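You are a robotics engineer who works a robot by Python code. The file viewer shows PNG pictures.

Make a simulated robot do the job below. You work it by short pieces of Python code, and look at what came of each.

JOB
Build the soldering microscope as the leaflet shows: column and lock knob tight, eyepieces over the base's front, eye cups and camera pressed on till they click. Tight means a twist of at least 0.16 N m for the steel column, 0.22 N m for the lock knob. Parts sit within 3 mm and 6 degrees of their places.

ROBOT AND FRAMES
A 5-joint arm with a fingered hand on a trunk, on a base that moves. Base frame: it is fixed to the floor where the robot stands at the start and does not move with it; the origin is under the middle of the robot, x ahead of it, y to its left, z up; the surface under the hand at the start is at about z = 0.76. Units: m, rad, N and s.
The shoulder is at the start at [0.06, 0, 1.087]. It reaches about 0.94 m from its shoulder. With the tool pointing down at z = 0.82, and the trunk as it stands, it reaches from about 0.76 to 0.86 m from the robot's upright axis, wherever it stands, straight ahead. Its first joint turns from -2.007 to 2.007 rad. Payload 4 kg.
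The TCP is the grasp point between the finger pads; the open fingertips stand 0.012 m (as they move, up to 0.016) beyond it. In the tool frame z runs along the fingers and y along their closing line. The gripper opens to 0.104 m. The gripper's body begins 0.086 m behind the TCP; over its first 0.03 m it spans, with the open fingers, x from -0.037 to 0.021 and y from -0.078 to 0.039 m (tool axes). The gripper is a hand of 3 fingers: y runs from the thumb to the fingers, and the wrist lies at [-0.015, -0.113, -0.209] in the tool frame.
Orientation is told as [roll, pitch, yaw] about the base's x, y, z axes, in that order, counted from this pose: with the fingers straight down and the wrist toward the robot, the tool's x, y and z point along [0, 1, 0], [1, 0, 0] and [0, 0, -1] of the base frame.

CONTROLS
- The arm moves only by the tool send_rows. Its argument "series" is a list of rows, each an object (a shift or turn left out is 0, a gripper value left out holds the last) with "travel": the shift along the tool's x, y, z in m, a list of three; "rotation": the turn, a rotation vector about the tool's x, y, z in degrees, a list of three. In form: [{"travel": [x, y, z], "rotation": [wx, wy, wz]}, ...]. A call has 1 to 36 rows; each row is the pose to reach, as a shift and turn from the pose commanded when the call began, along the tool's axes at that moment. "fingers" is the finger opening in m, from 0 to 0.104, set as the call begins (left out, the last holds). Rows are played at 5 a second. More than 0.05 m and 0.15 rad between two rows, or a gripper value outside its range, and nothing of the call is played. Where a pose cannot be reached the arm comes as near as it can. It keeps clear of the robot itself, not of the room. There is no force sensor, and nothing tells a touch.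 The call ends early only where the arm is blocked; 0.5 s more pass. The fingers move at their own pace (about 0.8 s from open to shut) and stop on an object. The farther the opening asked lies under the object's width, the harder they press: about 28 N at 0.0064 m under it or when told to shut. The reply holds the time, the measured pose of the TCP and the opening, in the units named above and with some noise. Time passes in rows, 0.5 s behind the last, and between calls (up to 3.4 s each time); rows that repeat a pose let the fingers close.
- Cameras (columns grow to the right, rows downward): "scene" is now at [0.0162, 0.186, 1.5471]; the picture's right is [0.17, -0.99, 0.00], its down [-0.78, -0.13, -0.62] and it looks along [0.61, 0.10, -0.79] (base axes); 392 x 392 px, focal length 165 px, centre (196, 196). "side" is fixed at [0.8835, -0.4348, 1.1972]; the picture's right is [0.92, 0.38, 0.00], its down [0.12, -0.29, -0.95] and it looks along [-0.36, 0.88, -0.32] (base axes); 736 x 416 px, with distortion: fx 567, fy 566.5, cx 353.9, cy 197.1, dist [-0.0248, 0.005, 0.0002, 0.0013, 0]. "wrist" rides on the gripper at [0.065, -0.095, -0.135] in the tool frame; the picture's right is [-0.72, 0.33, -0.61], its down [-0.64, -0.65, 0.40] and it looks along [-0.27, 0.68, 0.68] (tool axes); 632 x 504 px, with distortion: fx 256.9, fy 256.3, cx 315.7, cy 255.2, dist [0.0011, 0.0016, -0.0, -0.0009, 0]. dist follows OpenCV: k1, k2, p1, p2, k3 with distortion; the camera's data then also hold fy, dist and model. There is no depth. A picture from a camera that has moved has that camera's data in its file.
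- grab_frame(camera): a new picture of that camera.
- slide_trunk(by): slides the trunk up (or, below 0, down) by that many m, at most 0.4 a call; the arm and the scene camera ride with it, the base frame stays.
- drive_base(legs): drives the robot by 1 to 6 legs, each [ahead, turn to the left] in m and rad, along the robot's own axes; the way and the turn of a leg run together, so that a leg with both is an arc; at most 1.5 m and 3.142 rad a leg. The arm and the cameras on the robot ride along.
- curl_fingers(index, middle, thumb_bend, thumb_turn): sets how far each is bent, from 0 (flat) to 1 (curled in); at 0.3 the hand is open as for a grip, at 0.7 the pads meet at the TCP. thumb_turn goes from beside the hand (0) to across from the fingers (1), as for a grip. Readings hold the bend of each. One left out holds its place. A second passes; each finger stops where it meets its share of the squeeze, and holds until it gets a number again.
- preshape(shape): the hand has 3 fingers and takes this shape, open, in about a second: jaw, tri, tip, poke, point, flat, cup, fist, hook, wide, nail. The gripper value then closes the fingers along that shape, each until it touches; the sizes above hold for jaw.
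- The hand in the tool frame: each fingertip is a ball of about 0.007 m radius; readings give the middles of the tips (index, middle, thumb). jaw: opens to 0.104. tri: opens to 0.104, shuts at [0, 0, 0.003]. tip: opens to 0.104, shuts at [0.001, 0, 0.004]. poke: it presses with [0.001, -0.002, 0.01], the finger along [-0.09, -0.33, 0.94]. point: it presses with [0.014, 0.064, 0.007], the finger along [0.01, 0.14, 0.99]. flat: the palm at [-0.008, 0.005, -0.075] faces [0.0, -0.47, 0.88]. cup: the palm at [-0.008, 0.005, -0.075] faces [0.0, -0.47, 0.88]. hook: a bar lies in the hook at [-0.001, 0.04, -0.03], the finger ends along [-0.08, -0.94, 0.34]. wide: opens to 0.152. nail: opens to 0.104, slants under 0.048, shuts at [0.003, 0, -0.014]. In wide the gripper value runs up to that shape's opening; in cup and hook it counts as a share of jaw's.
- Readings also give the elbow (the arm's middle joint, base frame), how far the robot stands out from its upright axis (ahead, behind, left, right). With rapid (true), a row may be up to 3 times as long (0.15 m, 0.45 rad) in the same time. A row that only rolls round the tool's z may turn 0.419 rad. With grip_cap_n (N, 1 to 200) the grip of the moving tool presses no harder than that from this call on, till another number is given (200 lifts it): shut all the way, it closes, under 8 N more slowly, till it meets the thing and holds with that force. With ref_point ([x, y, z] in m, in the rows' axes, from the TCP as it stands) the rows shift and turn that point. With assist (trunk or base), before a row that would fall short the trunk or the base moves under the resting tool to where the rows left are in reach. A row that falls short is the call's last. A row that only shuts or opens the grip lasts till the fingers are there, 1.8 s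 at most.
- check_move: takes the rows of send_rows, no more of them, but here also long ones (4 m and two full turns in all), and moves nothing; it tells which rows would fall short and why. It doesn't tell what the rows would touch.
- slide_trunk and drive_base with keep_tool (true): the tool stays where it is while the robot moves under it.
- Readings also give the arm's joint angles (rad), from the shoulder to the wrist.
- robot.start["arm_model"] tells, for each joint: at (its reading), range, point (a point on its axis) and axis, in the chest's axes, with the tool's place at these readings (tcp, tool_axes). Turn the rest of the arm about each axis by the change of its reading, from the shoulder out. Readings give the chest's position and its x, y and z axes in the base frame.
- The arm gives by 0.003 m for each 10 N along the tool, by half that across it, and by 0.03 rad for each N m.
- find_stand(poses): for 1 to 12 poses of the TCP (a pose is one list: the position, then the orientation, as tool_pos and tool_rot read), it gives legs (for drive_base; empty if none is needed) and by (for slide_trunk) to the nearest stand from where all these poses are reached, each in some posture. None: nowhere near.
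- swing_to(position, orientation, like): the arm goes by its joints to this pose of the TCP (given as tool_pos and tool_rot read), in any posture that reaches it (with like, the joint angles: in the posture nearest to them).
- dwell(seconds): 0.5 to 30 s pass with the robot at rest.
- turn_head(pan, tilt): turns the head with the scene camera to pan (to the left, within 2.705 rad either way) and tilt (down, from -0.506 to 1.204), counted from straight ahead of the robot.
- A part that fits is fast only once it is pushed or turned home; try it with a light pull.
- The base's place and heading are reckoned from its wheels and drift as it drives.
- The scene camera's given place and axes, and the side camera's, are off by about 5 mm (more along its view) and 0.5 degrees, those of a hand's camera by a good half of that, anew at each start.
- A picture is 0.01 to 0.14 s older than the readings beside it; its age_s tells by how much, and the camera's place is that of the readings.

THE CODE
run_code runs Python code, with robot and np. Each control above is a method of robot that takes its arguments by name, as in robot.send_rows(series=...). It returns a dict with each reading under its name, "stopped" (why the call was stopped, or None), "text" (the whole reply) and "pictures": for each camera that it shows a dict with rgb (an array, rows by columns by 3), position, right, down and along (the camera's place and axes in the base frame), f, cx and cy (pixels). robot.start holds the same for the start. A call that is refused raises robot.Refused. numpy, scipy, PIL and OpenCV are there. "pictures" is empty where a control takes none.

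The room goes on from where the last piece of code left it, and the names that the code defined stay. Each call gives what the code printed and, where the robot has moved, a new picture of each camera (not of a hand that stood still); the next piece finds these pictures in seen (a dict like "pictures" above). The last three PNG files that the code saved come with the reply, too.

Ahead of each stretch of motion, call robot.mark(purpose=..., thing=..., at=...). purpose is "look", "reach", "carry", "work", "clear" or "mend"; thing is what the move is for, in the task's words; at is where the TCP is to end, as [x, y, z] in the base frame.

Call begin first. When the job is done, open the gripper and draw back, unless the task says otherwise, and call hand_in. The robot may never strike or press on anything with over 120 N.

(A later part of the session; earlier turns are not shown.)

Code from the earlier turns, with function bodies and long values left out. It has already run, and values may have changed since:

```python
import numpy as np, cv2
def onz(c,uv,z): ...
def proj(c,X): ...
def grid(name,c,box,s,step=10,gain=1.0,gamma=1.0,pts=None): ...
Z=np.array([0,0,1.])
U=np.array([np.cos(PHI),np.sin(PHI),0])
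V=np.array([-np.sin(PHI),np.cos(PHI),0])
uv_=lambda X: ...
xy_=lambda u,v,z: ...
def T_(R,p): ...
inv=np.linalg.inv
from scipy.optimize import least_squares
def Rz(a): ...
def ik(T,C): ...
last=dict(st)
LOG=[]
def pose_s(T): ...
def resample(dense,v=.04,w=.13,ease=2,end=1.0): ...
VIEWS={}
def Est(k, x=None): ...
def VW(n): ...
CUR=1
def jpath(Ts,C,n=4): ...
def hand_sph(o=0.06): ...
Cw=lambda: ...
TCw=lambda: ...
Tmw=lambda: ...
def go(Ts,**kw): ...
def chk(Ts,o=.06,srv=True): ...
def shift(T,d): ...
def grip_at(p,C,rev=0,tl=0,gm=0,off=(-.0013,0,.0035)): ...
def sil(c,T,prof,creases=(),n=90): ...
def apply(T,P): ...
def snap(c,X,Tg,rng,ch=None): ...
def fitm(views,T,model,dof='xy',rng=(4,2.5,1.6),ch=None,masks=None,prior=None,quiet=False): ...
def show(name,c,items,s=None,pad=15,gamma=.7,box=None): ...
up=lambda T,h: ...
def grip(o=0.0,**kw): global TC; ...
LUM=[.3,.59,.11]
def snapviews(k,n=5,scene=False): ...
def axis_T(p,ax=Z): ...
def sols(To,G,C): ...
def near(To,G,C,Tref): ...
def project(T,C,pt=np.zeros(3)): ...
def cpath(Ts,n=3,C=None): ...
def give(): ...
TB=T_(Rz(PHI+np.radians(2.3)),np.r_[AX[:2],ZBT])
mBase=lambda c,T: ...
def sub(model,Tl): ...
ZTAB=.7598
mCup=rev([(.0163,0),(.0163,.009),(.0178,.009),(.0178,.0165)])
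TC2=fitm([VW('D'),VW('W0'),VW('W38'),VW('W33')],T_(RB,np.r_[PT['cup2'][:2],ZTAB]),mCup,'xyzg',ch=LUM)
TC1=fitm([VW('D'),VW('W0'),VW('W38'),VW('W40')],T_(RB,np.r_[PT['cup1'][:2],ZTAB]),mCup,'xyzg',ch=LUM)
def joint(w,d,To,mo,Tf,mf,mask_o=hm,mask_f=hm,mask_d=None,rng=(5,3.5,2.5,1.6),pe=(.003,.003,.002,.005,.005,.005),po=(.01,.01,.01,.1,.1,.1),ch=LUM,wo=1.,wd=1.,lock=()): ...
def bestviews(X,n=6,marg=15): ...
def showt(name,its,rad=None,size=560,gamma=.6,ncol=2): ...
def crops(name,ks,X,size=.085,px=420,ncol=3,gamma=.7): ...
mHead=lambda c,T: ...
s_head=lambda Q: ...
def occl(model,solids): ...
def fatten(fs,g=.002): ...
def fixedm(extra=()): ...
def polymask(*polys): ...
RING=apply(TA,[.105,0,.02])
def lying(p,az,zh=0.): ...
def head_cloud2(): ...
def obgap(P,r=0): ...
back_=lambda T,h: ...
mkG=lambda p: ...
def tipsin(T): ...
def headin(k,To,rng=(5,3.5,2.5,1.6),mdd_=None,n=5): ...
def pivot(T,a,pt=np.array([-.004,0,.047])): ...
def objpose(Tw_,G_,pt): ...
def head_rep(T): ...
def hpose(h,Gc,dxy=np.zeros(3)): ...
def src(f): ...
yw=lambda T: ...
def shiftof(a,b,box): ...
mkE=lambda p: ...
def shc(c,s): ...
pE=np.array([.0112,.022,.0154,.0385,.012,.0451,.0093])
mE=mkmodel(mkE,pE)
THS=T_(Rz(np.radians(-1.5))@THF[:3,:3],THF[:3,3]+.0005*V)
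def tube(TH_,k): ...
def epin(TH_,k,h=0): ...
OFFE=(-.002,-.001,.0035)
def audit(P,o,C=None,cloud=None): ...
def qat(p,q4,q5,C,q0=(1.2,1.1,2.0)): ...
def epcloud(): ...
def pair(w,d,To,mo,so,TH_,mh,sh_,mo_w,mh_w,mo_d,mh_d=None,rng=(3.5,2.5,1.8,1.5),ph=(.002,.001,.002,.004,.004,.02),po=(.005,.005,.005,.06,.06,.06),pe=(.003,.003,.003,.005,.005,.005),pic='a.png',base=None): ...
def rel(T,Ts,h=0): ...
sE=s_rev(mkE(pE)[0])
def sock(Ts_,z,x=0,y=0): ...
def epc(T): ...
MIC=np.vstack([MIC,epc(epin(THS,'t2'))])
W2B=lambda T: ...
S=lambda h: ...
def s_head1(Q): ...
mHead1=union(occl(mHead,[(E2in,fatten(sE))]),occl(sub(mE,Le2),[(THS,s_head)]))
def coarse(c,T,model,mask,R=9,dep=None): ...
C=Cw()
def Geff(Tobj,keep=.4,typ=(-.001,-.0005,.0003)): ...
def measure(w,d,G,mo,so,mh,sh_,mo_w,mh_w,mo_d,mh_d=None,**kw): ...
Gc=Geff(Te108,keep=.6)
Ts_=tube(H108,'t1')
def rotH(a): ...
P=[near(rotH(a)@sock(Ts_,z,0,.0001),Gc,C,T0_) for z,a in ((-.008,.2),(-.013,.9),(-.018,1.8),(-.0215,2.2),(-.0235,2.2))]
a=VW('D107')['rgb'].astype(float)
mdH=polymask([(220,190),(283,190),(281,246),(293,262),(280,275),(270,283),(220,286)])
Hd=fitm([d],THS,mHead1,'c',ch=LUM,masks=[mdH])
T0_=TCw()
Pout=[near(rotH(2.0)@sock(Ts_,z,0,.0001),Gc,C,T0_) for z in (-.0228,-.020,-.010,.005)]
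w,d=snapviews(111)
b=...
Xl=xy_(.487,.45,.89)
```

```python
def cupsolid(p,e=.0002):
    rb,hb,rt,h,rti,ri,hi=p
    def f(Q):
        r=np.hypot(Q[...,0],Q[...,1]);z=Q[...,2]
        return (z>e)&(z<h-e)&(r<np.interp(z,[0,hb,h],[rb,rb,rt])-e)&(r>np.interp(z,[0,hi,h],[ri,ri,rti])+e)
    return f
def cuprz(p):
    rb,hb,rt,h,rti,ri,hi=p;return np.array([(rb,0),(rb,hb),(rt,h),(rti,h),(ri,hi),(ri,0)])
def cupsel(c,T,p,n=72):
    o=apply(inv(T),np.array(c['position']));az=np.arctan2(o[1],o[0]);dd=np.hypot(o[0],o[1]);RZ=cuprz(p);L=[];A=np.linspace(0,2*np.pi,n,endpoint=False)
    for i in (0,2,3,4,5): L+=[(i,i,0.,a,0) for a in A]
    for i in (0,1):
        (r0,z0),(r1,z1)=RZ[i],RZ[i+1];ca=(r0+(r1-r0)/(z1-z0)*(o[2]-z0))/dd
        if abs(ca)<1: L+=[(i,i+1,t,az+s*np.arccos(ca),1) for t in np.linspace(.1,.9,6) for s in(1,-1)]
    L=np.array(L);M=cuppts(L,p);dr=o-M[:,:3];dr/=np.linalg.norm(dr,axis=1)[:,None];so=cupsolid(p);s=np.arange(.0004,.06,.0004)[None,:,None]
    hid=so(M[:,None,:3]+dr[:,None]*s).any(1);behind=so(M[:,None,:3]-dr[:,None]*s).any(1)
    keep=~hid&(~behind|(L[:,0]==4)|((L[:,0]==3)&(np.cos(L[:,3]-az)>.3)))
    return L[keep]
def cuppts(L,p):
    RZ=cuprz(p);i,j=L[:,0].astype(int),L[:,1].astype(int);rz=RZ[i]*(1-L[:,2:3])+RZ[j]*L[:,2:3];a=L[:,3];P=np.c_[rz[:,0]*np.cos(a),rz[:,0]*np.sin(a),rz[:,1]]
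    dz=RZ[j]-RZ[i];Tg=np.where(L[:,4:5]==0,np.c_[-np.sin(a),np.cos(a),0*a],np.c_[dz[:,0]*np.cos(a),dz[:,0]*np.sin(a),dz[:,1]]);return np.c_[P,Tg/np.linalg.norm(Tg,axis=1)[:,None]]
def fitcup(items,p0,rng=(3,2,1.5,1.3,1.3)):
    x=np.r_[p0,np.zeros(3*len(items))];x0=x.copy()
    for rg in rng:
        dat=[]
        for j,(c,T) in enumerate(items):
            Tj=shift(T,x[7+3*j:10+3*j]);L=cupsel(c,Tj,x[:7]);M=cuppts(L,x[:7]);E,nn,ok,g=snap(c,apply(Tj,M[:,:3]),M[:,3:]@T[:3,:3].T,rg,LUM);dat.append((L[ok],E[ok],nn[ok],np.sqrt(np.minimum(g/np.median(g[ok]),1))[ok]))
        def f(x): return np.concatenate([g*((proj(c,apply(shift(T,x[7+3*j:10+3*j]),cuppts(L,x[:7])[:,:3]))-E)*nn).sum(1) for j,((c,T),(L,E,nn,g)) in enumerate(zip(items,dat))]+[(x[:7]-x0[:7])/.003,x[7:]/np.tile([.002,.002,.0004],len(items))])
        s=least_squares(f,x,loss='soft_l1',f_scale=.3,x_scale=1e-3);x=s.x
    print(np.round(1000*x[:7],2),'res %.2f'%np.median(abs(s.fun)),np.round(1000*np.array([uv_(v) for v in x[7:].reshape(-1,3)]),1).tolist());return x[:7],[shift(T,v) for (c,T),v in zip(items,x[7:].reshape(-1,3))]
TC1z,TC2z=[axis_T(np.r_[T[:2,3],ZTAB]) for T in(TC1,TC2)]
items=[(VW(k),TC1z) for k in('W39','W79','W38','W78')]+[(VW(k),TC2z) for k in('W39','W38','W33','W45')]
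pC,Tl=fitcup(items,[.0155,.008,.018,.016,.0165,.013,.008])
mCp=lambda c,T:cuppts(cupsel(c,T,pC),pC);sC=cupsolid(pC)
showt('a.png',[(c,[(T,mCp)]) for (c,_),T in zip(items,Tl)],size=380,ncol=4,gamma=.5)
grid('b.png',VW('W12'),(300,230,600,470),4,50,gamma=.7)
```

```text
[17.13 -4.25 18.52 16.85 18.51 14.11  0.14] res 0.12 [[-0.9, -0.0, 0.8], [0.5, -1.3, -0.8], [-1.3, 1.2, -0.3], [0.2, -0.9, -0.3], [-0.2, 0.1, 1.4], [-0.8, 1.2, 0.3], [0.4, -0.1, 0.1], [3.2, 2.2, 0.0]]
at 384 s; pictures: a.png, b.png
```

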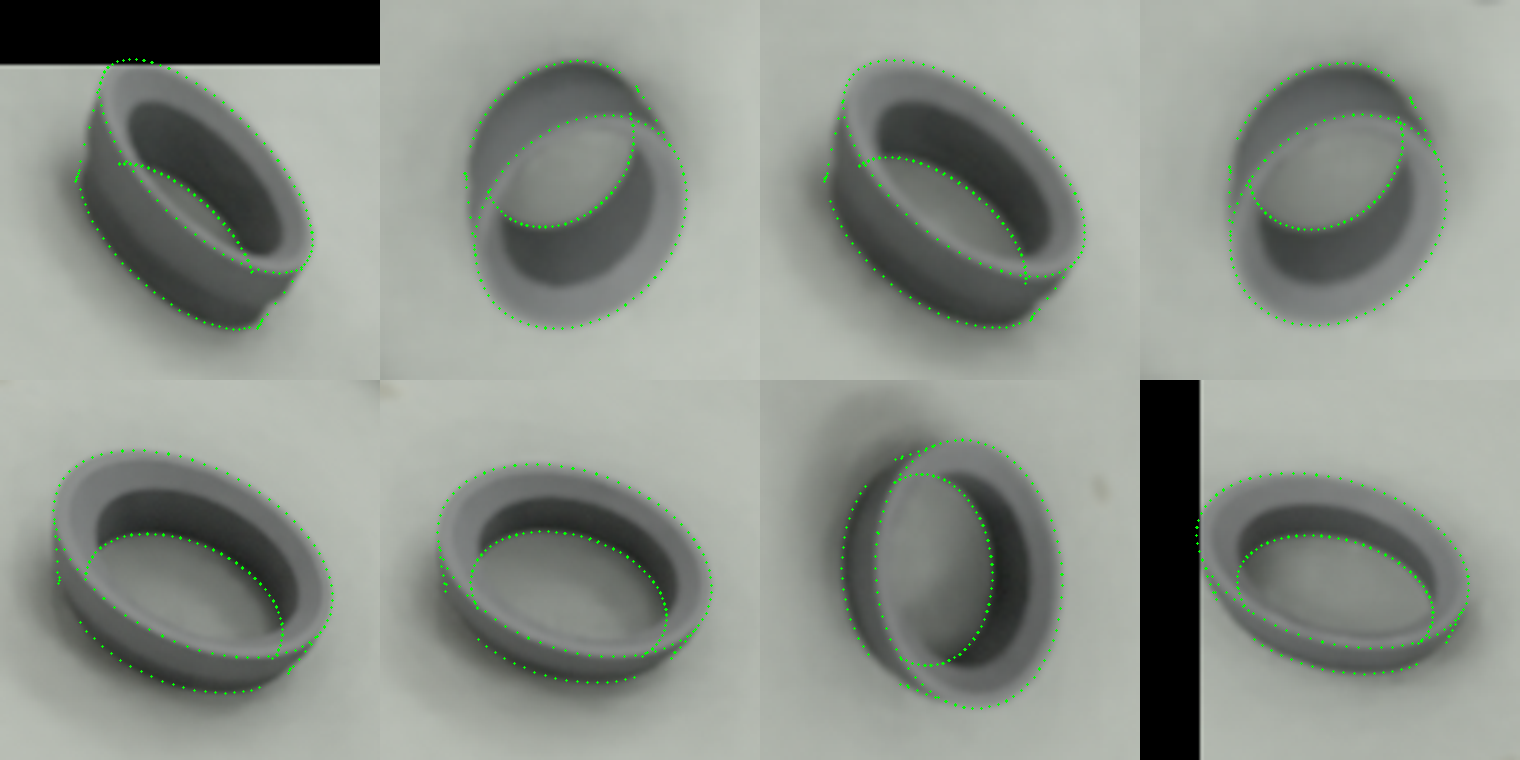

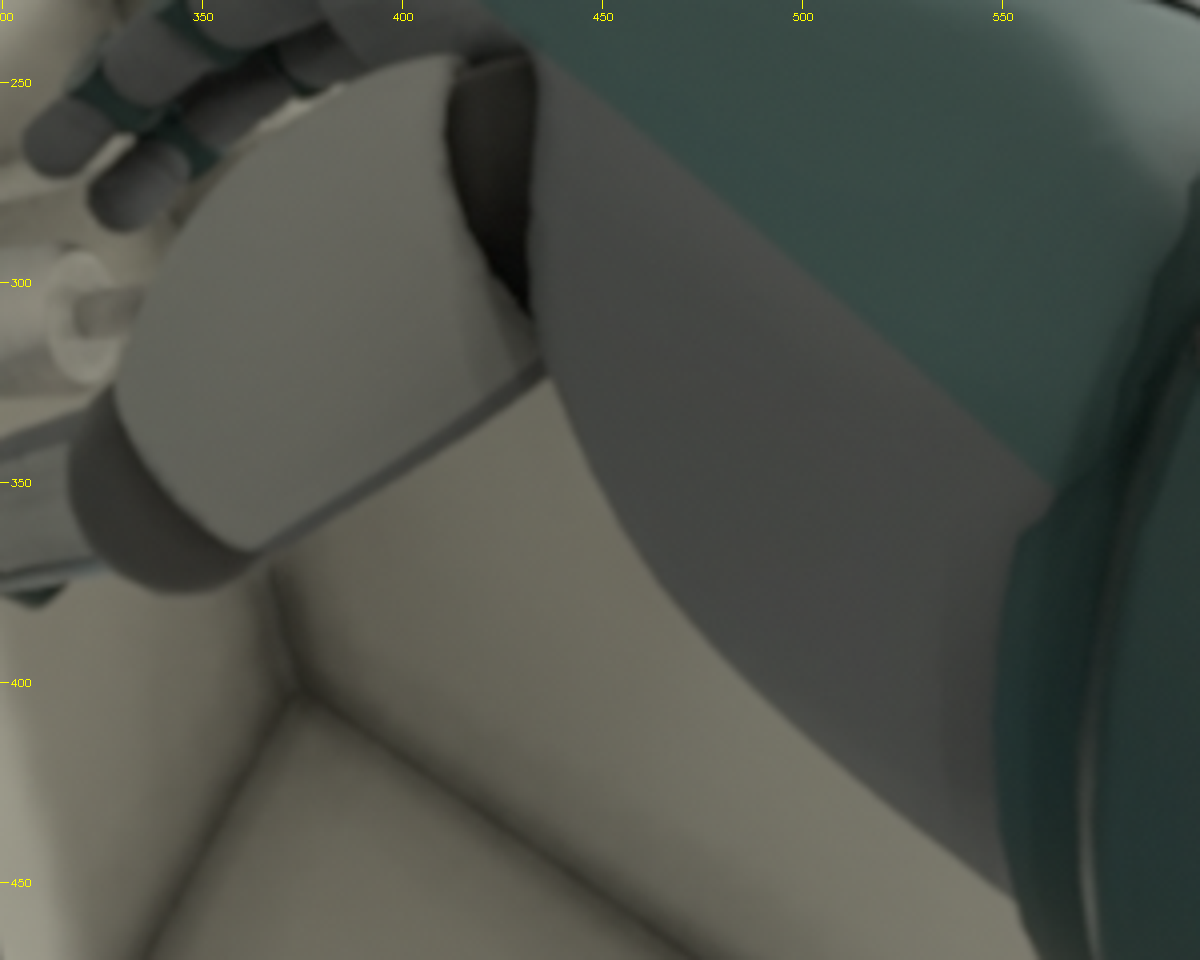

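```python
def fitcup(items,p0,rng=(2,1.6,1.3,1.3),pp=(.001,.0004,.001,.001,.0002,.001,.001)):
    x=np.r_[p0,np.zeros(3*len(items))];x0=x.copy()
    for rg in rng:
        dat=[]
        for j,(c,T) in enumerate(items):
            Tj=shift(T,x[7+3*j:10+3*j]);L=cupsel(c,Tj,x[:7]);L=L[L[:,0]!=3];M=cuppts(L,x[:7]);E,nn,ok,g=snap(c,apply(Tj,M[:,:3]),M[:,3:]@T[:3,:3].T,rg,LUM);dat.append((L[ok],E[ok],nn[ok],np.sqrt(np.minimum(g/np.median(g[ok]),1))[ok]))
        def f(x): return np.concatenate([g*((proj(c,apply(shift(T,x[7+3*j:10+3*j]),cuppts(L,x[:7])[:,:3]))-E)*nn).sum(1) for j,((c,T),(L,E,nn,g)) in enumerate(zip(items,dat))]+[(x[:7]-x0[:7])/np.array(pp),x[7:]/np.tile([.002,.002,.0004],len(items))])
        s=least_squares(f,x,loss='soft_l1',f_scale=.3,x_scale=1e-3);x=s.x
    print(np.round(1000*x[:7],2),'res %.2f'%np.median(abs(s.fun)));return x[:7],[shift(T,v) for (c,T),v in zip(items,x[7:].reshape(-1,3))]
items=[(c,np.r_[np.c_[T[:3,:3],np.r_[T[:2,3],ZTAB]],[[0,0,0,1]]]) for (c,_),T in zip(items,Tl)]
pC,Tl=fitcup(items,[.0165,.009,.0185,.0165,.017,.0138,.011])
showt('a.png',[(c,[(T,mCp)]) for (c,_),T in zip(items,Tl)],size=380,ncol=4,gamma=.5)
print([np.round(uv_(T[:3,3]),4) for T in Tl])
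import glob;print(sorted(glob.glob('*.png'))[:80]);print([k for k in VIEWS if k[0]=='S'])
```

```text
[17.32  9.   18.56 16.42 17.   13.86 13.49] res 0.15
[array([ 0.6157, -0.006 ,  0.7614]), array([ 0.6163, -0.0076,  0.7596]), array([ 0.6146, -0.0051,  0.7598]), array([ 0.6164, -0.0073,  0.7597]), array([0.7156, 0.0399, 0.7611]), array([0.715 , 0.041 , 0.7599]), array([0.7164, 0.0397, 0.7598]), array([0.7194, 0.0425, 0.7598])]
['a.png', 'b.png', 'c.png']
['S0', 'S3', 'S6', 'S41', 'S46', 'S47', 'S76', 'S77']
at 384 s; pictures: a.png
```

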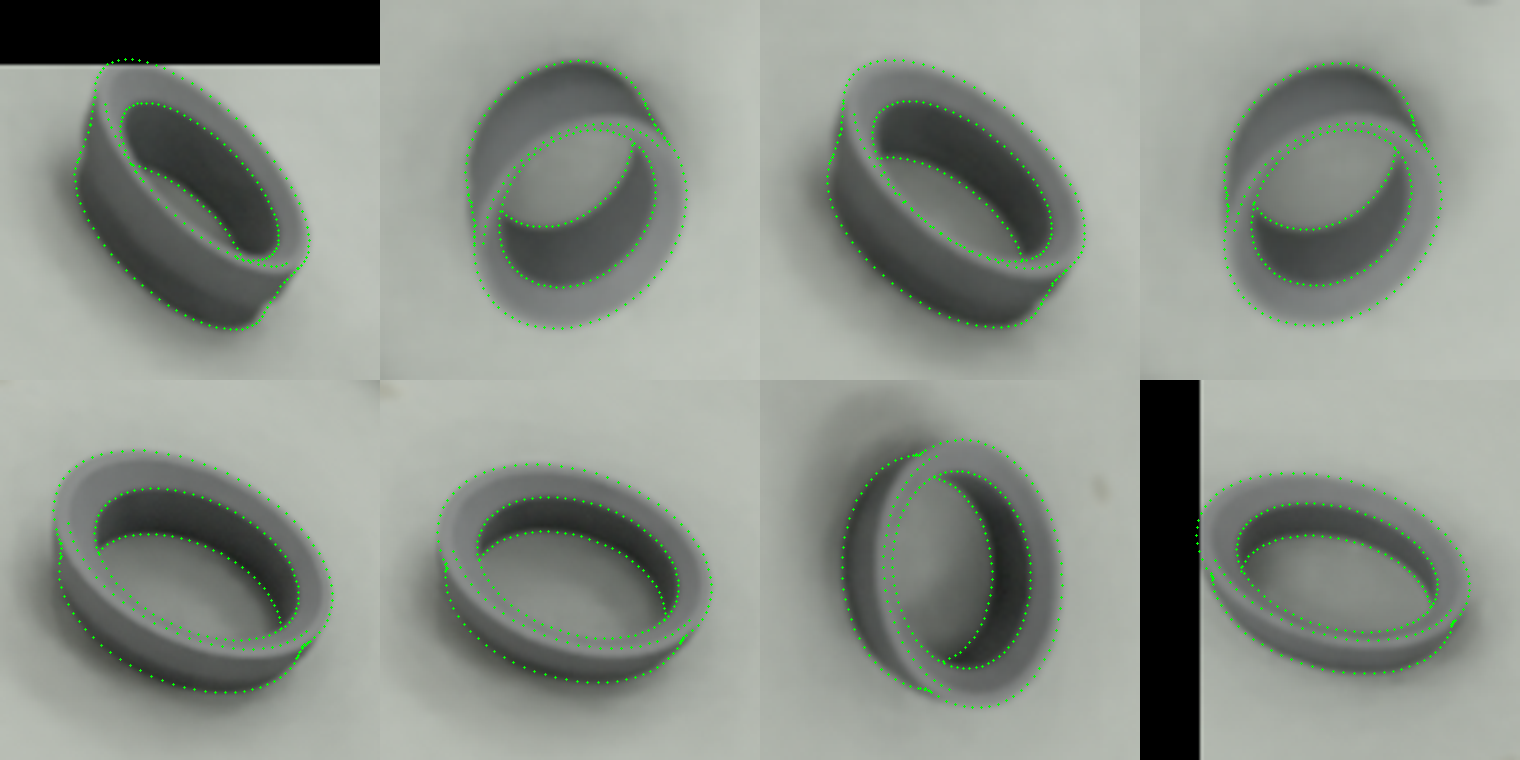

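```python
pC=np.array([.0173,.009,.0185,.0164,.0172,.0138,.0135])
def cupsel(c,T,p,n=72):
    o=apply(inv(T),np.array(c['position']));az=np.arctan2(o[1],o[0]);dd=np.hypot(o[0],o[1]);RZ=cuprz(p);L=[];A=np.linspace(0,2*np.pi,n,endpoint=False)
    for i in (0,2,4,5): L+=[(i,i,0.,a,0) for a in A]
    for i in (0,1):
        (r0,z0),(r1,z1)=RZ[i],RZ[i+1];ca=(r0+(r1-r0)/(z1-z0)*(o[2]-z0))/dd
        if abs(ca)<1: L+=[(i,i+1,t,az+s*np.arccos(ca),1) for t in np.linspace(.1,.9,6) for s in(1,-1)]
    L=np.array(L);M=cuppts(L,p);dr=o-M[:,:3];dr/=np.linalg.norm(dr,axis=1)[:,None];so=cupsolid(p);s=np.arange(.0004,.06,.0004)[None,:,None]
    hid=so(M[:,None,:3]+dr[:,None]*s).any(1);behind=so(M[:,None,:3]-dr[:,None]*s).any(1)
    return L[~hid&(~behind|(L[:,0]==4))]
sC=cupsolid(pC)
TC1z=axis_T(xy_(.6158,-.0065,ZTAB));TC2z=axis_T(xy_(.7157,.0402,ZTAB))
I4=np.eye(4);LE={k:epin(I4,k) for k in('t1','t2')}
def solid_union(*its): return lambda Q:np.any([f(apply(inv(L),Q.reshape(-1,3)).reshape(Q.shape)) for L,f in its],axis=0)
def assembly(parts):
    """parts: list of (pose in head frame, model, solid) -> model and solid of the lot in the head's frame"""
    al=[(I4,mHead,s_head)]+parts
    def m_(c,T): return np.vstack([occl(sub(m,L),[(T@L2,s2 if j==0 else fatten(s2)) for j,(L2,m2,s2) in enumerate(al) if j!=i])(c,T) for i,(L,m,s) in enumerate(al)])
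    return m_,solid_union(*[(L,s) for L,m,s in al])
mH2,sH2=assembly([(LE['t1'],mE,sE),(LE['t2'],mE,sE)])
mh111=polymask([(300,270),(320,240),(420,180),(420,240),(345,298),(322,295)],[(268,345),(280,332),(325,325),(333,298),(345,276),(420,200),(640,200),(640,510),(440,510),(440,385),(268,385)])
md111=polymask([(200,160),(262,160),(276,236),(272,252),(255,262),(200,262)])
w_,E_=coarse(w,THS,mH2,mh111)
H111,w_,E_=joint(w_,d,THS,mH2,TB,fixedm([(THS,fatten(sH2))]),mask_o=mh111,mask_f=mh111,mask_d=md111,rng=(3,2.5,1.6),po=(.002,.002,.002,.005,.005,.03));head_rep(H111)
showt('a.png',[(w_,[(H111,mH2)]),(d,[(H111,mH2)])],size=750)
C=Cw();T0_=TCw();q0=ik(T0_,C)[0]
MIC=np.vstack([MIC,epc(epin(THS,'t1'))])
TgC1=grip_at(TC1z[:3,3]+[0,0,.0105],C,0,0,0,off=OFFE);print(pose_s(TgC1),np.round(ik(TgC1,C)[0],2))
qh=ik(project(up(TgC1,.045),C),C)[0];qc=ik(project(shift(TgC1,.17*Z+.02*V-.01*U),C),C)[0];qd=ik(project(shift(back_(T0_,.04),.02*V),C),C)[0]
D=jpath([q0,qd,qc,qh],C);P=resample(D,v=.042,w=.13);audit(P+[TgC1],.056);chk(P,.056)
```

```text
coarse px -0.5 -0.5 cam moves [-0.4  0.  -0.2]
joint: cam [ 0.6  1.4  0.8  2.4  3.3 -1.7] obj [ 0.2  1.2 -0.1  1.   4.9  0.2] bias [ 0.11  0.02 -0.13] res [(602, 0.27), (466, 0.32), (175, 0.25)]
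   obj [ 0.6331 -0.1396  0.8365] axis [ 0.005 -0.001  1.   ]
barrel vs ring [  0.2   1.7 -44.1] axis [ 0.005 -0.001  1.   ] yaw 180.5
uvz [ 0.6176 -0.0052  0.7738] rpy [  0.    0.  -27.7] [ 1.28  1.26  1.93 -0.7  -0.  ]
u v z | leaflet wall mic parts table
[[ 565 -164  990  297  290   16  207  215]
 [ 560 -147 1001  286  294   27  208  226]
 [ 568 -124  996  263  283   18  195  221]
 [ 577 -103  988  241  271   18  182  213]
 [ 584  -82  980  219  260    4  171  205]
 [ 591  -62  972  198  250    9  161  198]
 [ 597  -43  963  178  237   22  152  189]
 [ 603  -25  951  157  226   32  142  178]
 [ 609   -8  934  137  215   46  128  163]
 [ 616    3  901  119  204   55  101  130]
 [ 619   -1  860  122  201   51   69   89]
 [ 619   -4  833  126  201   50   47   62]
 [ 618   -5  819  128  202   50   34   48]
 [ 618   -5  774  133  203   63    7    3]]
rows 13 leaflet 0.119 wall 0.201 oop 0.0003 limit 0.23 q4min 2.03
every row is in reach
at 384 s; pictures: scene, wrist, side, a.png
```

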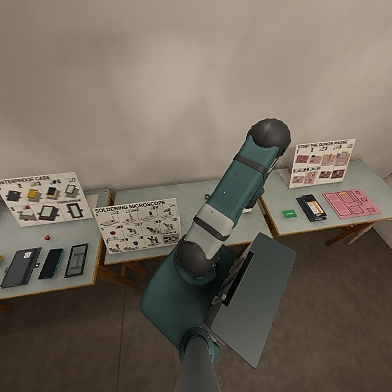

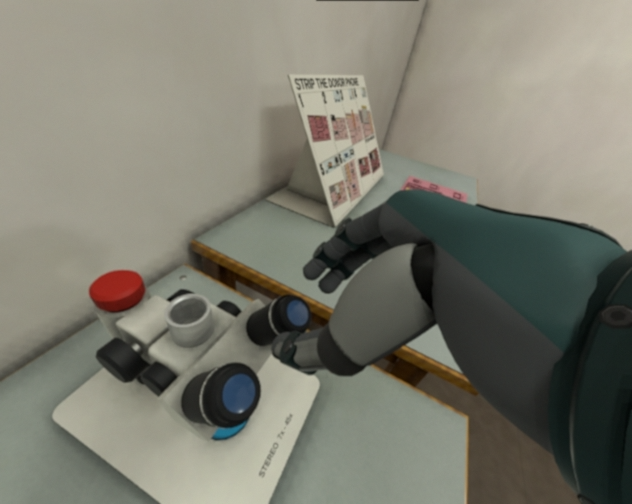

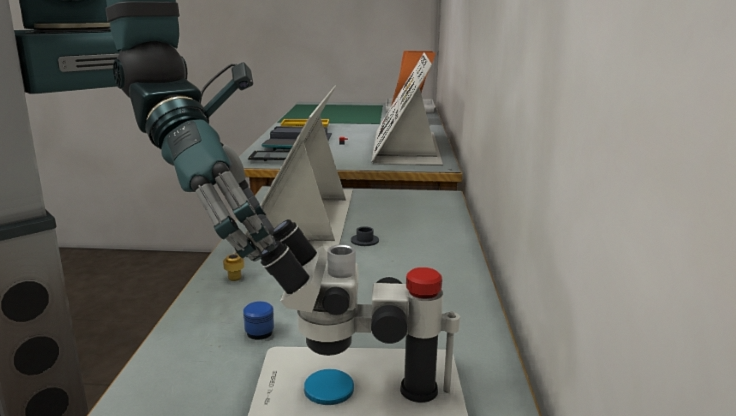

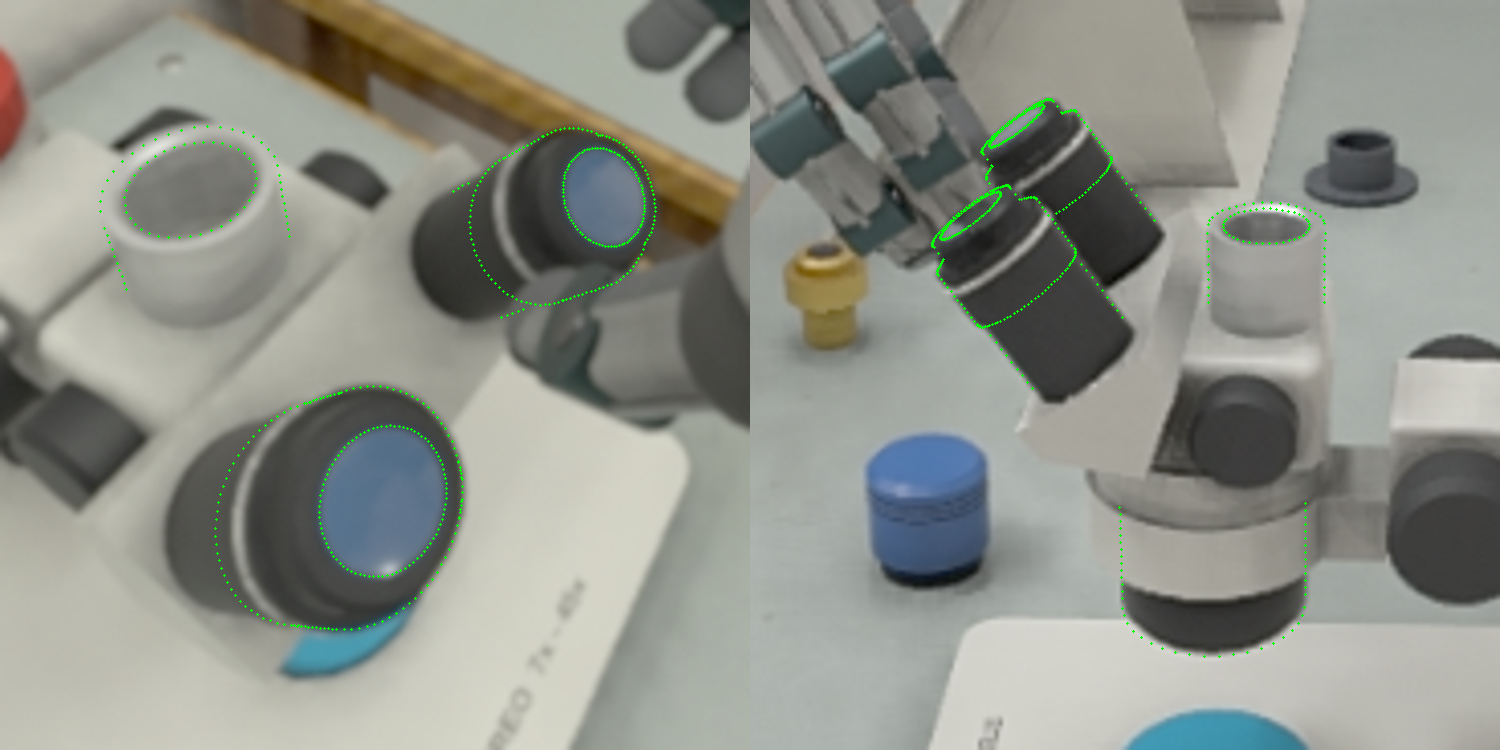

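```python
a=VW('D107')['rgb'].astype(float);b=VW('D111')['rgb'].astype(float);print('t2',shiftof(a,b,(290,222,322,256)),'port',shiftof(a,b,(322,240,360,280)),'zoom',shiftof(a,b,(316,282,352,318)))
THS=T_(THS[:3,:3],THS[:3,3]+.001*V)
qd=ik(project(shift(back_(T0_,.045),.015*V),C),C)[0];qm=qat(xy_(.585,-.03,.985),-.65,.3,C);qc=ik(project(shift(TgC1,.11*Z+.01*V),C),C)[0]
D=jpath([q0,qd,qm,qc,qh],C);P=resample(D,v=.042,w=.13);audit(P,.056);chk(P,.056)
```

```text
t2 (array([-0.16, -0.01], dtype=float32), 0.994) port (array([-0.04, -0.01], dtype=float32), 0.997) zoom (array([0.1 , 0.01], dtype=float32), 0.999)
u v z | leaflet wall mic parts table
[[ 565 -166  990  299  290   17  208  216]
 [ 556 -152 1006  293  299   34  214  232]
 [ 562 -126 1006  269  290   31  204  231]
 [ 569 -102 1002  246  279   29  194  227]
 [ 576  -80  996  224  269   13  184  221]
 [ 582  -59  987  203  260   13  174  213]
 [ 589  -41  975  181  249   24  162  201]
 [ 596  -25  958  161  235   33  147  185]
 [ 606  -13  932  141  221   38  125  160]
 [ 614   -3  897  124  208   45   96  125]
 [ 619    0  858  121  201   52   67   87]
 [ 619   -4  832  125  202   50   46   61]
 [ 618   -5  819  128  202   50   34   48]]
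rows 13 leaflet 0.121 wall 0.201 oop 0.0003 limit 0.18 q4min 2.03
every row is in reach
at 384 s; pictures: scene, wrist, side
```

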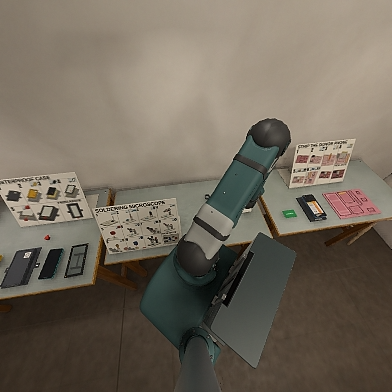

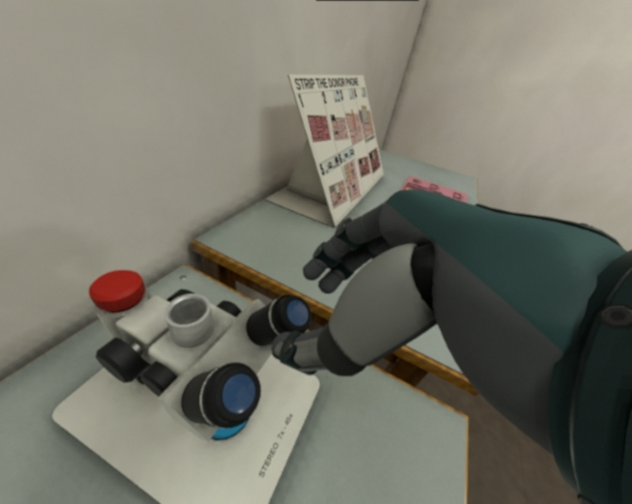

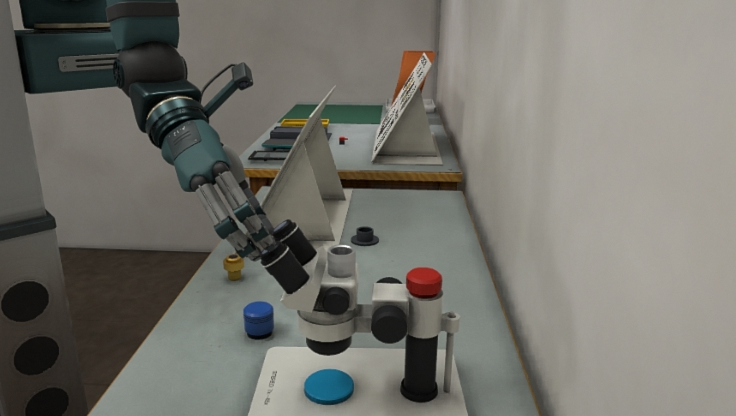

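```python
qm=qat(xy_(.585,-.025,1.002),-.65,.3,C)
D=jpath([q0,qd,qm,qc,qh],C);P=resample(D,v=.042,w=.13);audit(P[2:9],.056);chk(P,.056)
robot.mark(purpose='reach',thing='eye cup',at=W2B(TgC1))
go(P,fingers=.056);w,d=snapviews(112)
mthumb=polymask([(266,348),(278,336),(325,328),(330,300),(420,200),(640,200),(640,510),(266,385)])
w_,E_=coarse(w,TC1z,mCp,mthumb)
TC1w=fitm([w],inv(E_)@TC1z,mCp,'xyz',ch=LUM,masks=[mthumb],rng=(3,2,1.5),prior=[.005,.005,.001])
show('a.png',w,[(TC1w,mCp)],pad=40)
```

```text
u v z | leaflet wall mic parts table
[[ 562 -124 1011  269  289   34  208  236]
 [ 569  -99 1009  246  278   34  200  234]
 [ 576  -76 1006  224  268   24  193  231]
 [ 583  -54  999  203  259   25  185  224]
 [ 590  -36  987  182  247   33  174  213]
 [ 598  -21  968  160  234   43  157  194]
 [ 608  -10  936  139  219   43  129  164]]
rows 13 leaflet 0.121 wall 0.201 oop 0.0003 limit 0.16 q4min 2.03
every row is in reach
t 387.3 stopped None | meas uvz [ 0.6141 -0.0317  0.8186] rpy [  0.2   0.  -30.1] open 0.054 bend [0.49, 0.49, 0.5, 1.0] q [ 1.276  1.126  2.035 -0.663  0.002] chest [0.104, 0.1907, 1.2717]
   cmd uvz [ 0.6161 -0.0326  0.8188] rpy [  0.  -0. -30.] | cmd-want mm 0.1 mrad 0.3 | meas-cmd uvz mm [-2.   0.9 -0.2] rot mrad [ 2.4 -0.9 -1.8]
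   world uvz [ 0.6156 -0.0043  0.8186] rpy [  0.2   0.  -27.8]
coarse px 1.0 -2.5 cam moves [-1.7  0.1 -1.3]
fit xyz moved [ 0.2 -0.1 -0.4] bias [-0.] med res 0.10 n [157] -> uvz [ 0.6178 -0.0067  0.7608] axis [0. 0. 1.]
a.png box (208, 254, 338, 383) s 6
at 387 s; pictures: scene, wrist, side, a.png
```

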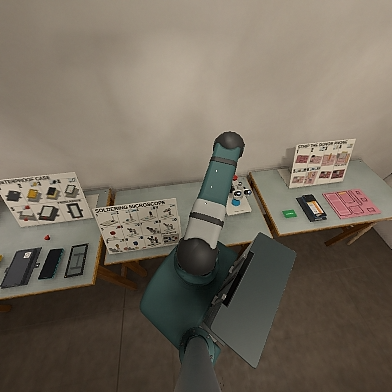

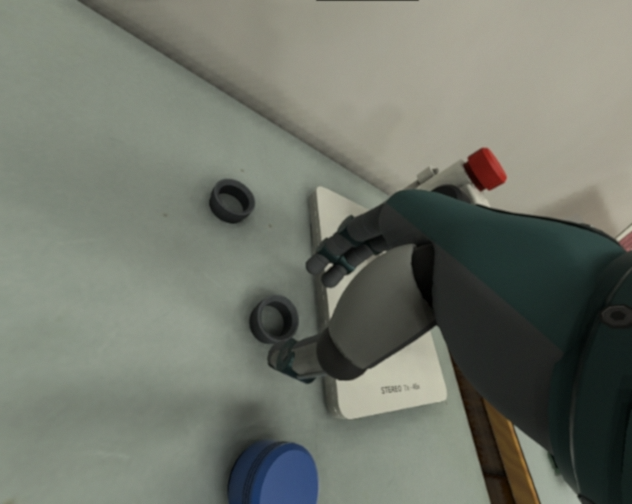

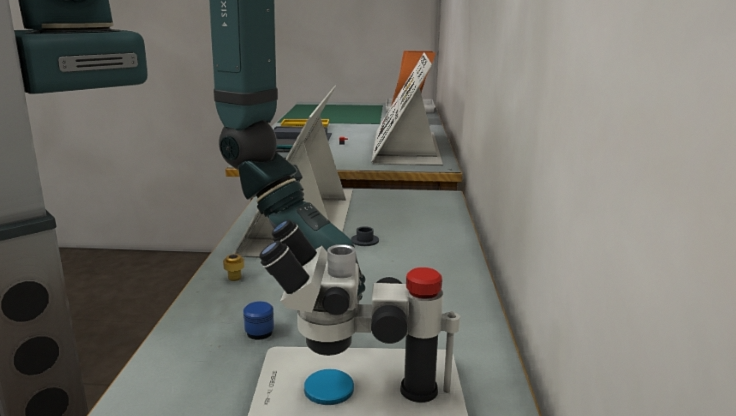

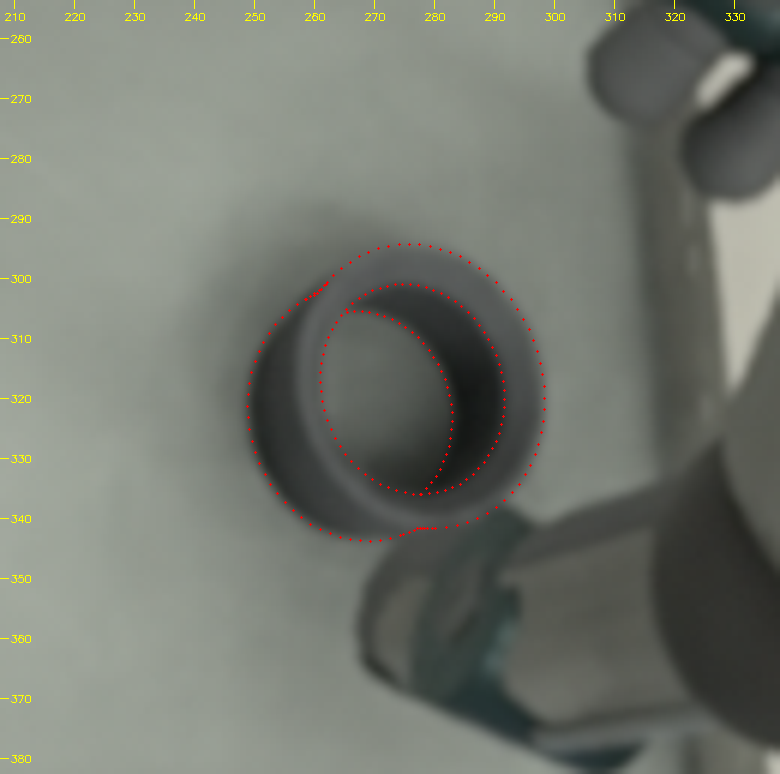

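```python
for px in ((316,187),(318,260),(325,330),(335,413),(312,250),(320,330)):
    print(px,np.round(uv_(onz(w,np.array(px,float),.7768)),4),np.round(uv_(onz(w,np.array(px,float),ZTAB)),4))
Bp=apply(TB,mBase(w,TB)[:,:3]);print(np.round([uv_(p) for p in Bp[np.argsort(-Bp@V)[:3]]],4))
Ps,r=hand_sph(.056);Q=apply(TgC1,Ps);m=Q[:,2]-r<.78;print(np.round(np.c_[[uv_(q) for q in Q[m]],r[m]],4))
```

```text
(316, 187) [ 0.78   -0.054   0.7768] [ 0.8013 -0.0685  0.7598]
(318, 260) [ 0.6807 -0.0503  0.7768] [ 0.6923 -0.0645  0.7598]
(325, 330) [ 0.6124 -0.0536  0.7768] [ 0.6173 -0.068   0.7598]
(335, 413) [ 0.5501 -0.0583  0.7768] [ 0.5489 -0.0732  0.7598]
(312, 250) [ 0.6901 -0.0433  0.7768] [ 0.7025 -0.0568  0.7598]
(320, 330) [ 0.6118 -0.0479  0.7768] [ 0.6167 -0.0618  0.7598]
[[ 0.7701 -0.0519  0.7768]
 [ 0.7661 -0.0521  0.7768]
 [ 0.7745 -0.0522  0.7768]]
[[ 0.6537 -0.0168  0.7808  0.0082]
 [ 0.6514 -0.0161  0.7698  0.007 ]
 [ 0.6452 -0.033   0.7808  0.0082]
 [ 0.6435 -0.0312  0.7698  0.007 ]
 [ 0.5868  0.011   0.7814  0.0088]
 [ 0.5866  0.0111  0.7708  0.008 ]]
at 387 s; pictures: none, as the robot has not moved
```

```python
C=Cw();T0_=TCw();bias=Tmw()[:3,3]-T0_[:3,3]
p=np.r_[TC1w[:2,3],ZTAB+.0112]-.5*bias*[1,1,0]
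TgC1=grip_at(p,C,0,0,0,off=(-.002,-.0005,.0035))
P=resample(cpath([T0_,project(up(TgC1,.022),C),TgC1],2),v=.016,ease=1,end=.7)
go(P);w,d=snapviews(113)
w_,E_=coarse(w,TC1z,mCp,mthumb);T113=fitm([w],inv(E_)@TC1z,mCp,'xyz',ch=LUM,masks=[mthumb],rng=(3,2,1.5),prior=[.005,.005,.002])
print('cup centre (z=10) in tool',np.round(1000*apply(inv(Tmw()),apply(T113,[0,0,.010])),1));show('a.png',w,[(T113,mCp)],pad=40)
```

```text
t 388.7 stopped None | meas uvz [ 0.6168 -0.0335  0.7731] rpy [  0.2   0.  -30. ] open 0.054 bend [0.49, 0.49, 0.5, 1.0] q [ 1.276  1.26   1.927 -0.691  0.003] chest [0.1047, 0.1916, 1.2717]
   cmd uvz [ 0.6186 -0.0332  0.7744] rpy [ -0.    0.  -29.9] | cmd-want mm 0.1 mrad 0.2 | meas-cmd uvz mm [-1.8 -0.3 -1.4] rot mrad [ 2.6 -1.  -2.3]
   world uvz [ 0.6184 -0.006   0.7731] rpy [  0.2   0.  -27.7]
coarse px 1.5 -3.0 cam moves [-1.7  0.3 -1.4]
fit xyz moved [ 0.2 -0.2 -0.2] bias [-0.] med res 0.12 n [145] -> uvz [ 0.6177 -0.0069  0.7611] axis [0. 0. 1.]
cup centre (z=10) in tool [-1.2 -0.1  2. ]
a.png box (236, 237, 374, 376) s 6
at 389 s; pictures: scene, wrist, side, a.png
```

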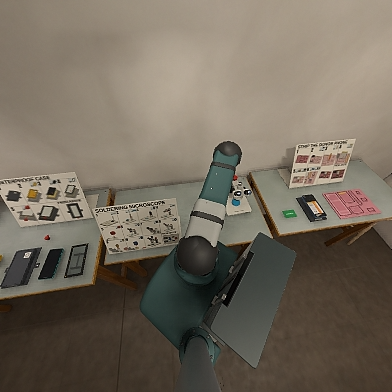

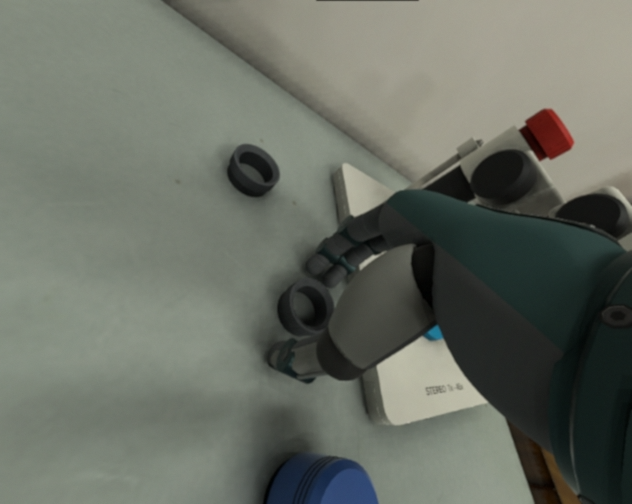

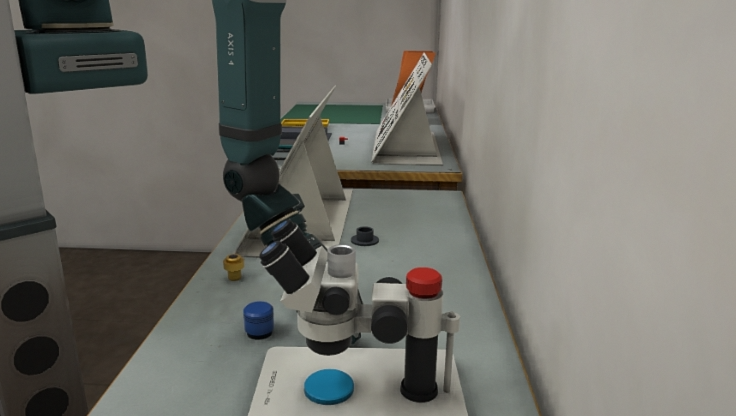

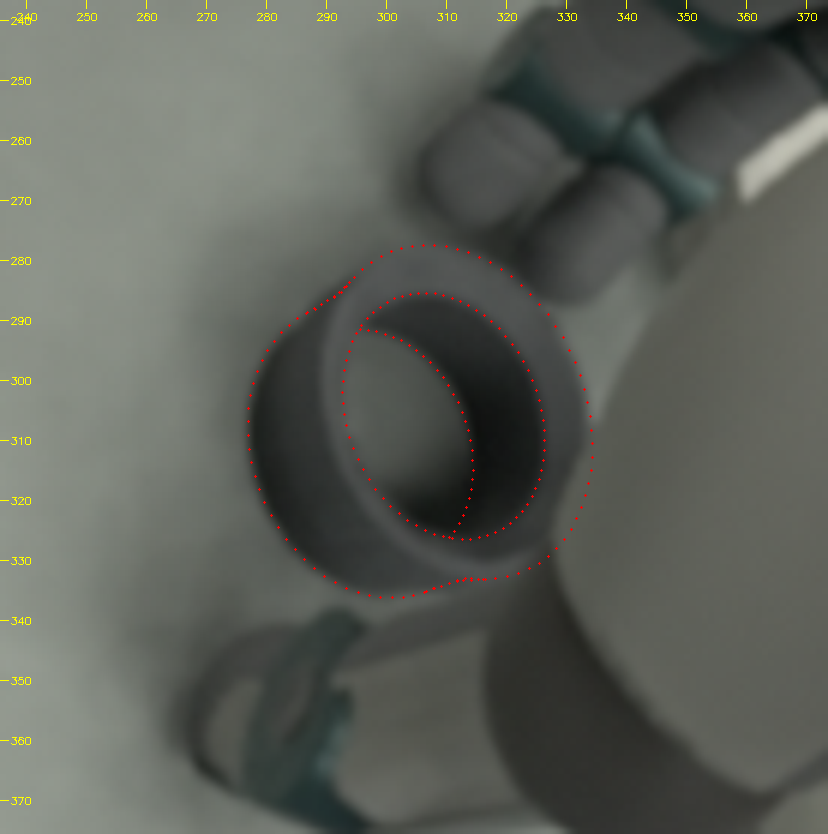

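```python
grip(0.0,grip_cap_n=20)
Tg=TCw();P=[Tg]*2+[project(up(Tg,h),C) for h in (.004,.012,.025)]
def cupon(TH_,k,h=0): return epin(TH_,k)@T_(np.eye(3),[0,0,pE[3]+h])
robot.mark(purpose='carry',thing='eye cup',at=W2B(cupon(THS,'t2')))
go(P);print(last['fingertips']);w,d=snapviews(114)
thbC=[(272,340),(281,323),(300,318),(312,321),(326,319),(333,298),(345,276),(420,200),(640,200),(640,510),(440,510),(440,380),(272,380)]
mhC=polymask(thbC)
Tc114=fitm([w],Tmw()@inv(Est(CUR)@Tof(LOG[-3]) if False else I4)@I4 if False else up(T113,.025),mCp,'xyzab',ch=LUM,prior=[.002,.002,.002,.05,.05],masks=[mhC])
G3=inv(Tmw())@Tc114;print('in tool',np.round(1000*apply(G3,[0,0,.010]),1),np.round(G3[:3,2],3));show('a.png',w,[(Tc114,mCp)],pad=40)
```

```text
t 390.2 stopped None | meas uvz [ 0.6167 -0.0333  0.7734] rpy [  0.1   0.  -30. ] open 0.0296 bend [0.59, 0.59, 0.58, 1.0] q [ 1.276  1.26   1.929 -0.691  0.003] chest [0.1046, 0.1916, 1.2717]
   tips [[0.0059, 0.0223, 0.0043], [-0.0108, 0.0226, 0.0045], [-0.0001, -0.0231, 0.0022]]
t 391.6 stopped None | meas uvz [ 0.6177 -0.0336  0.7998] rpy [  0.1  -0.  -30. ] open 0.0294 bend [0.59, 0.59, 0.58, 1.0] q [ 1.276  1.183  1.983 -0.672  0.003] chest [0.1043, 0.1917, 1.2717]
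   cmd uvz [ 0.6187 -0.0333  0.7994] rpy [ -0.    0.  -29.9] | cmd-want mm 0.1 mrad 0.1 | meas-cmd uvz mm [-1.  -0.3  0.4] rot mrad [ 1.8 -1.9 -1. ]
   world uvz [ 0.6193 -0.0061  0.7998] rpy [  0.1  -0.  -27.6]
[[0.0067, 0.0212, 0.004], [-0.012, 0.0209, 0.004], [-0.0002, -0.0219, 0.0031]]
fit xyzab moved [ 0.9  0.4  2.6 30.3 -6.3] bias [0.] med res 0.15 n [127] -> uvz [ 0.6186 -0.0065  0.7887] axis [-0.006 -0.03   1.   ]
in tool [-1.  -0.3  1.2] [-0.027  0.009 -1.   ]
a.png box (237, 236, 374, 375) s 6
at 392 s; pictures: scene, wrist, side, a.png
```

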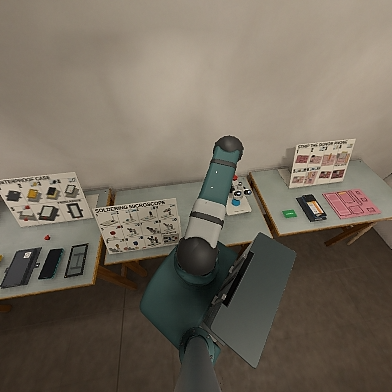

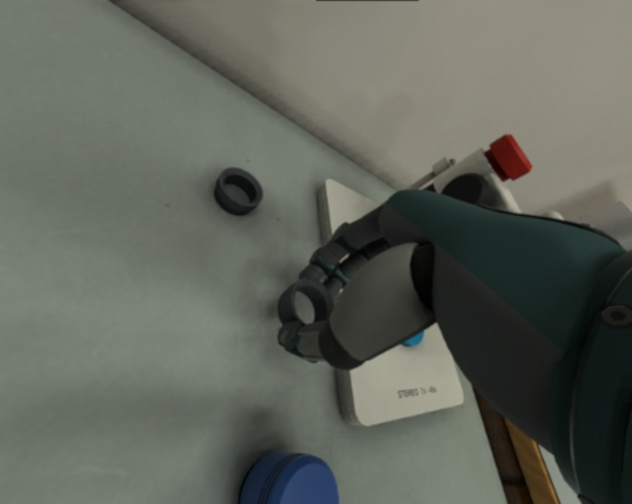

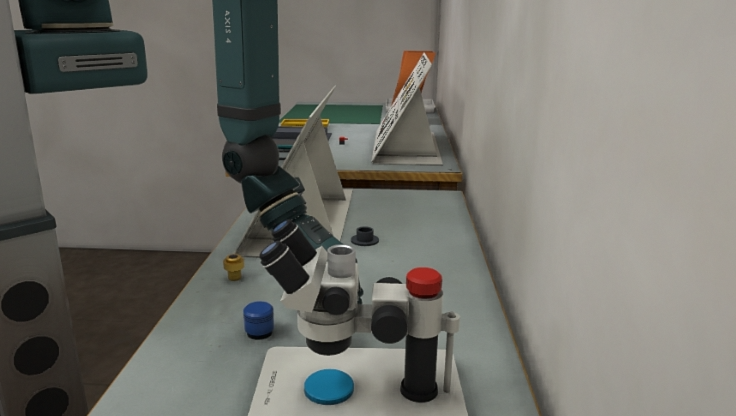

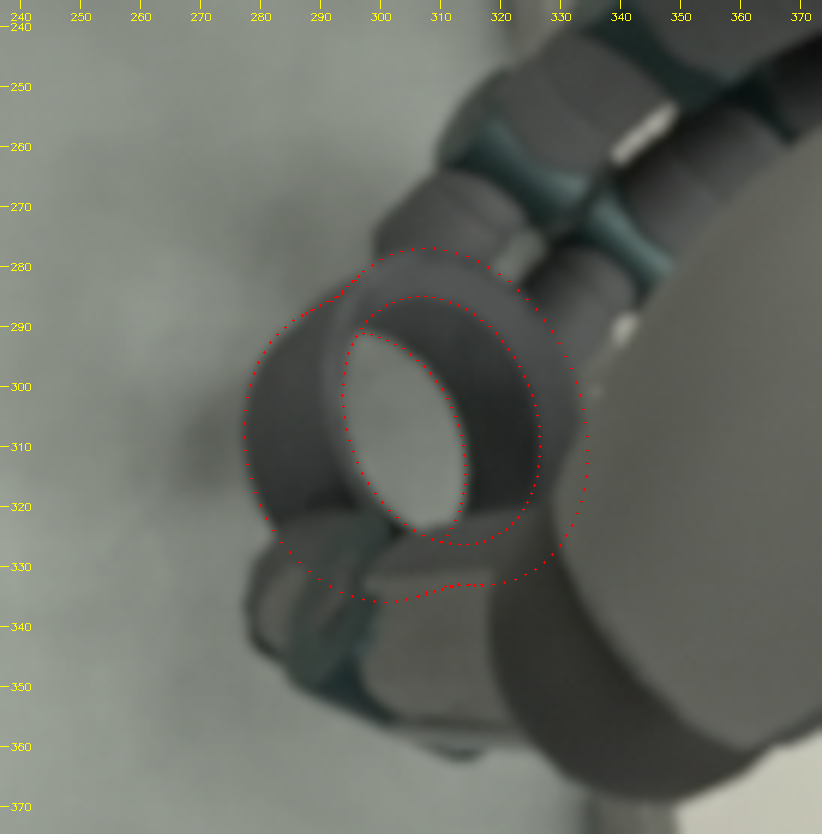

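```python
HELD=(apply(G3,np.array([[.009*np.cos(a),.009*np.sin(a),.009] for a in np.arange(6)*np.pi/3])),np.full(6,.011))
C=Cw();T0_=TCw();q0=ik(T0_,C)[0]
S=lambda h:sols(cupon(THS,'t2',h)@T_(np.eye(3),[-.001,0,0]),G3,C)[0]
qe=S(.0135)[1];qd=S(.055)[1];print(np.round(qe,2),np.round(qd,2))
qa=ik(project(shift(T0_,.10*Z+.005*V),C),C)[0];qb=qat(xy_(.585,-.02,.99),-.75,.3,C)
D=jpath([q0,qa,qb,qd,qe],C);P=resample(D,v=.04,w=.12,end=.7);audit(P,.035);chk(P,.035)
```

```text
[ 1.56  0.8   2.38 -1.02  0.67] [ 1.59  0.65  2.47 -0.94  0.7 ]
u v z | leaflet wall mic parts table
[[ 622   -6  812  130  204   52   21   39]
 [ 623   -6  837  127  202   49   47   64]
 [ 622   -4  875  124  203   49   84  102]
 [ 616   -7  912  129  213   47  114  139]
 [ 606  -12  943  140  227   48  138  169]
 [ 596  -19  965  155  241   46  155  190]
 [ 587  -29  981  170  255   39  169  205]
 [ 579  -42  992  187  268   30  178  216]
 [ 572  -57  999  203  278   24  186  223]
 [ 564  -74 1004  221  287   27  193  227]
 [ 556  -92 1008  238  297   33  199  230]
 [ 553 -107 1006  250  302   33  201  228]
 [ 562 -110  990  242  292   15  188  212]
 [ 568 -109  982  237  287    5  181  204]]
rows 14 leaflet 0.124 wall 0.202 oop 0.0003 limit 0.11 q4min 2.00
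every row is in reach
at 392 s; pictures: scene, wrist, side
```

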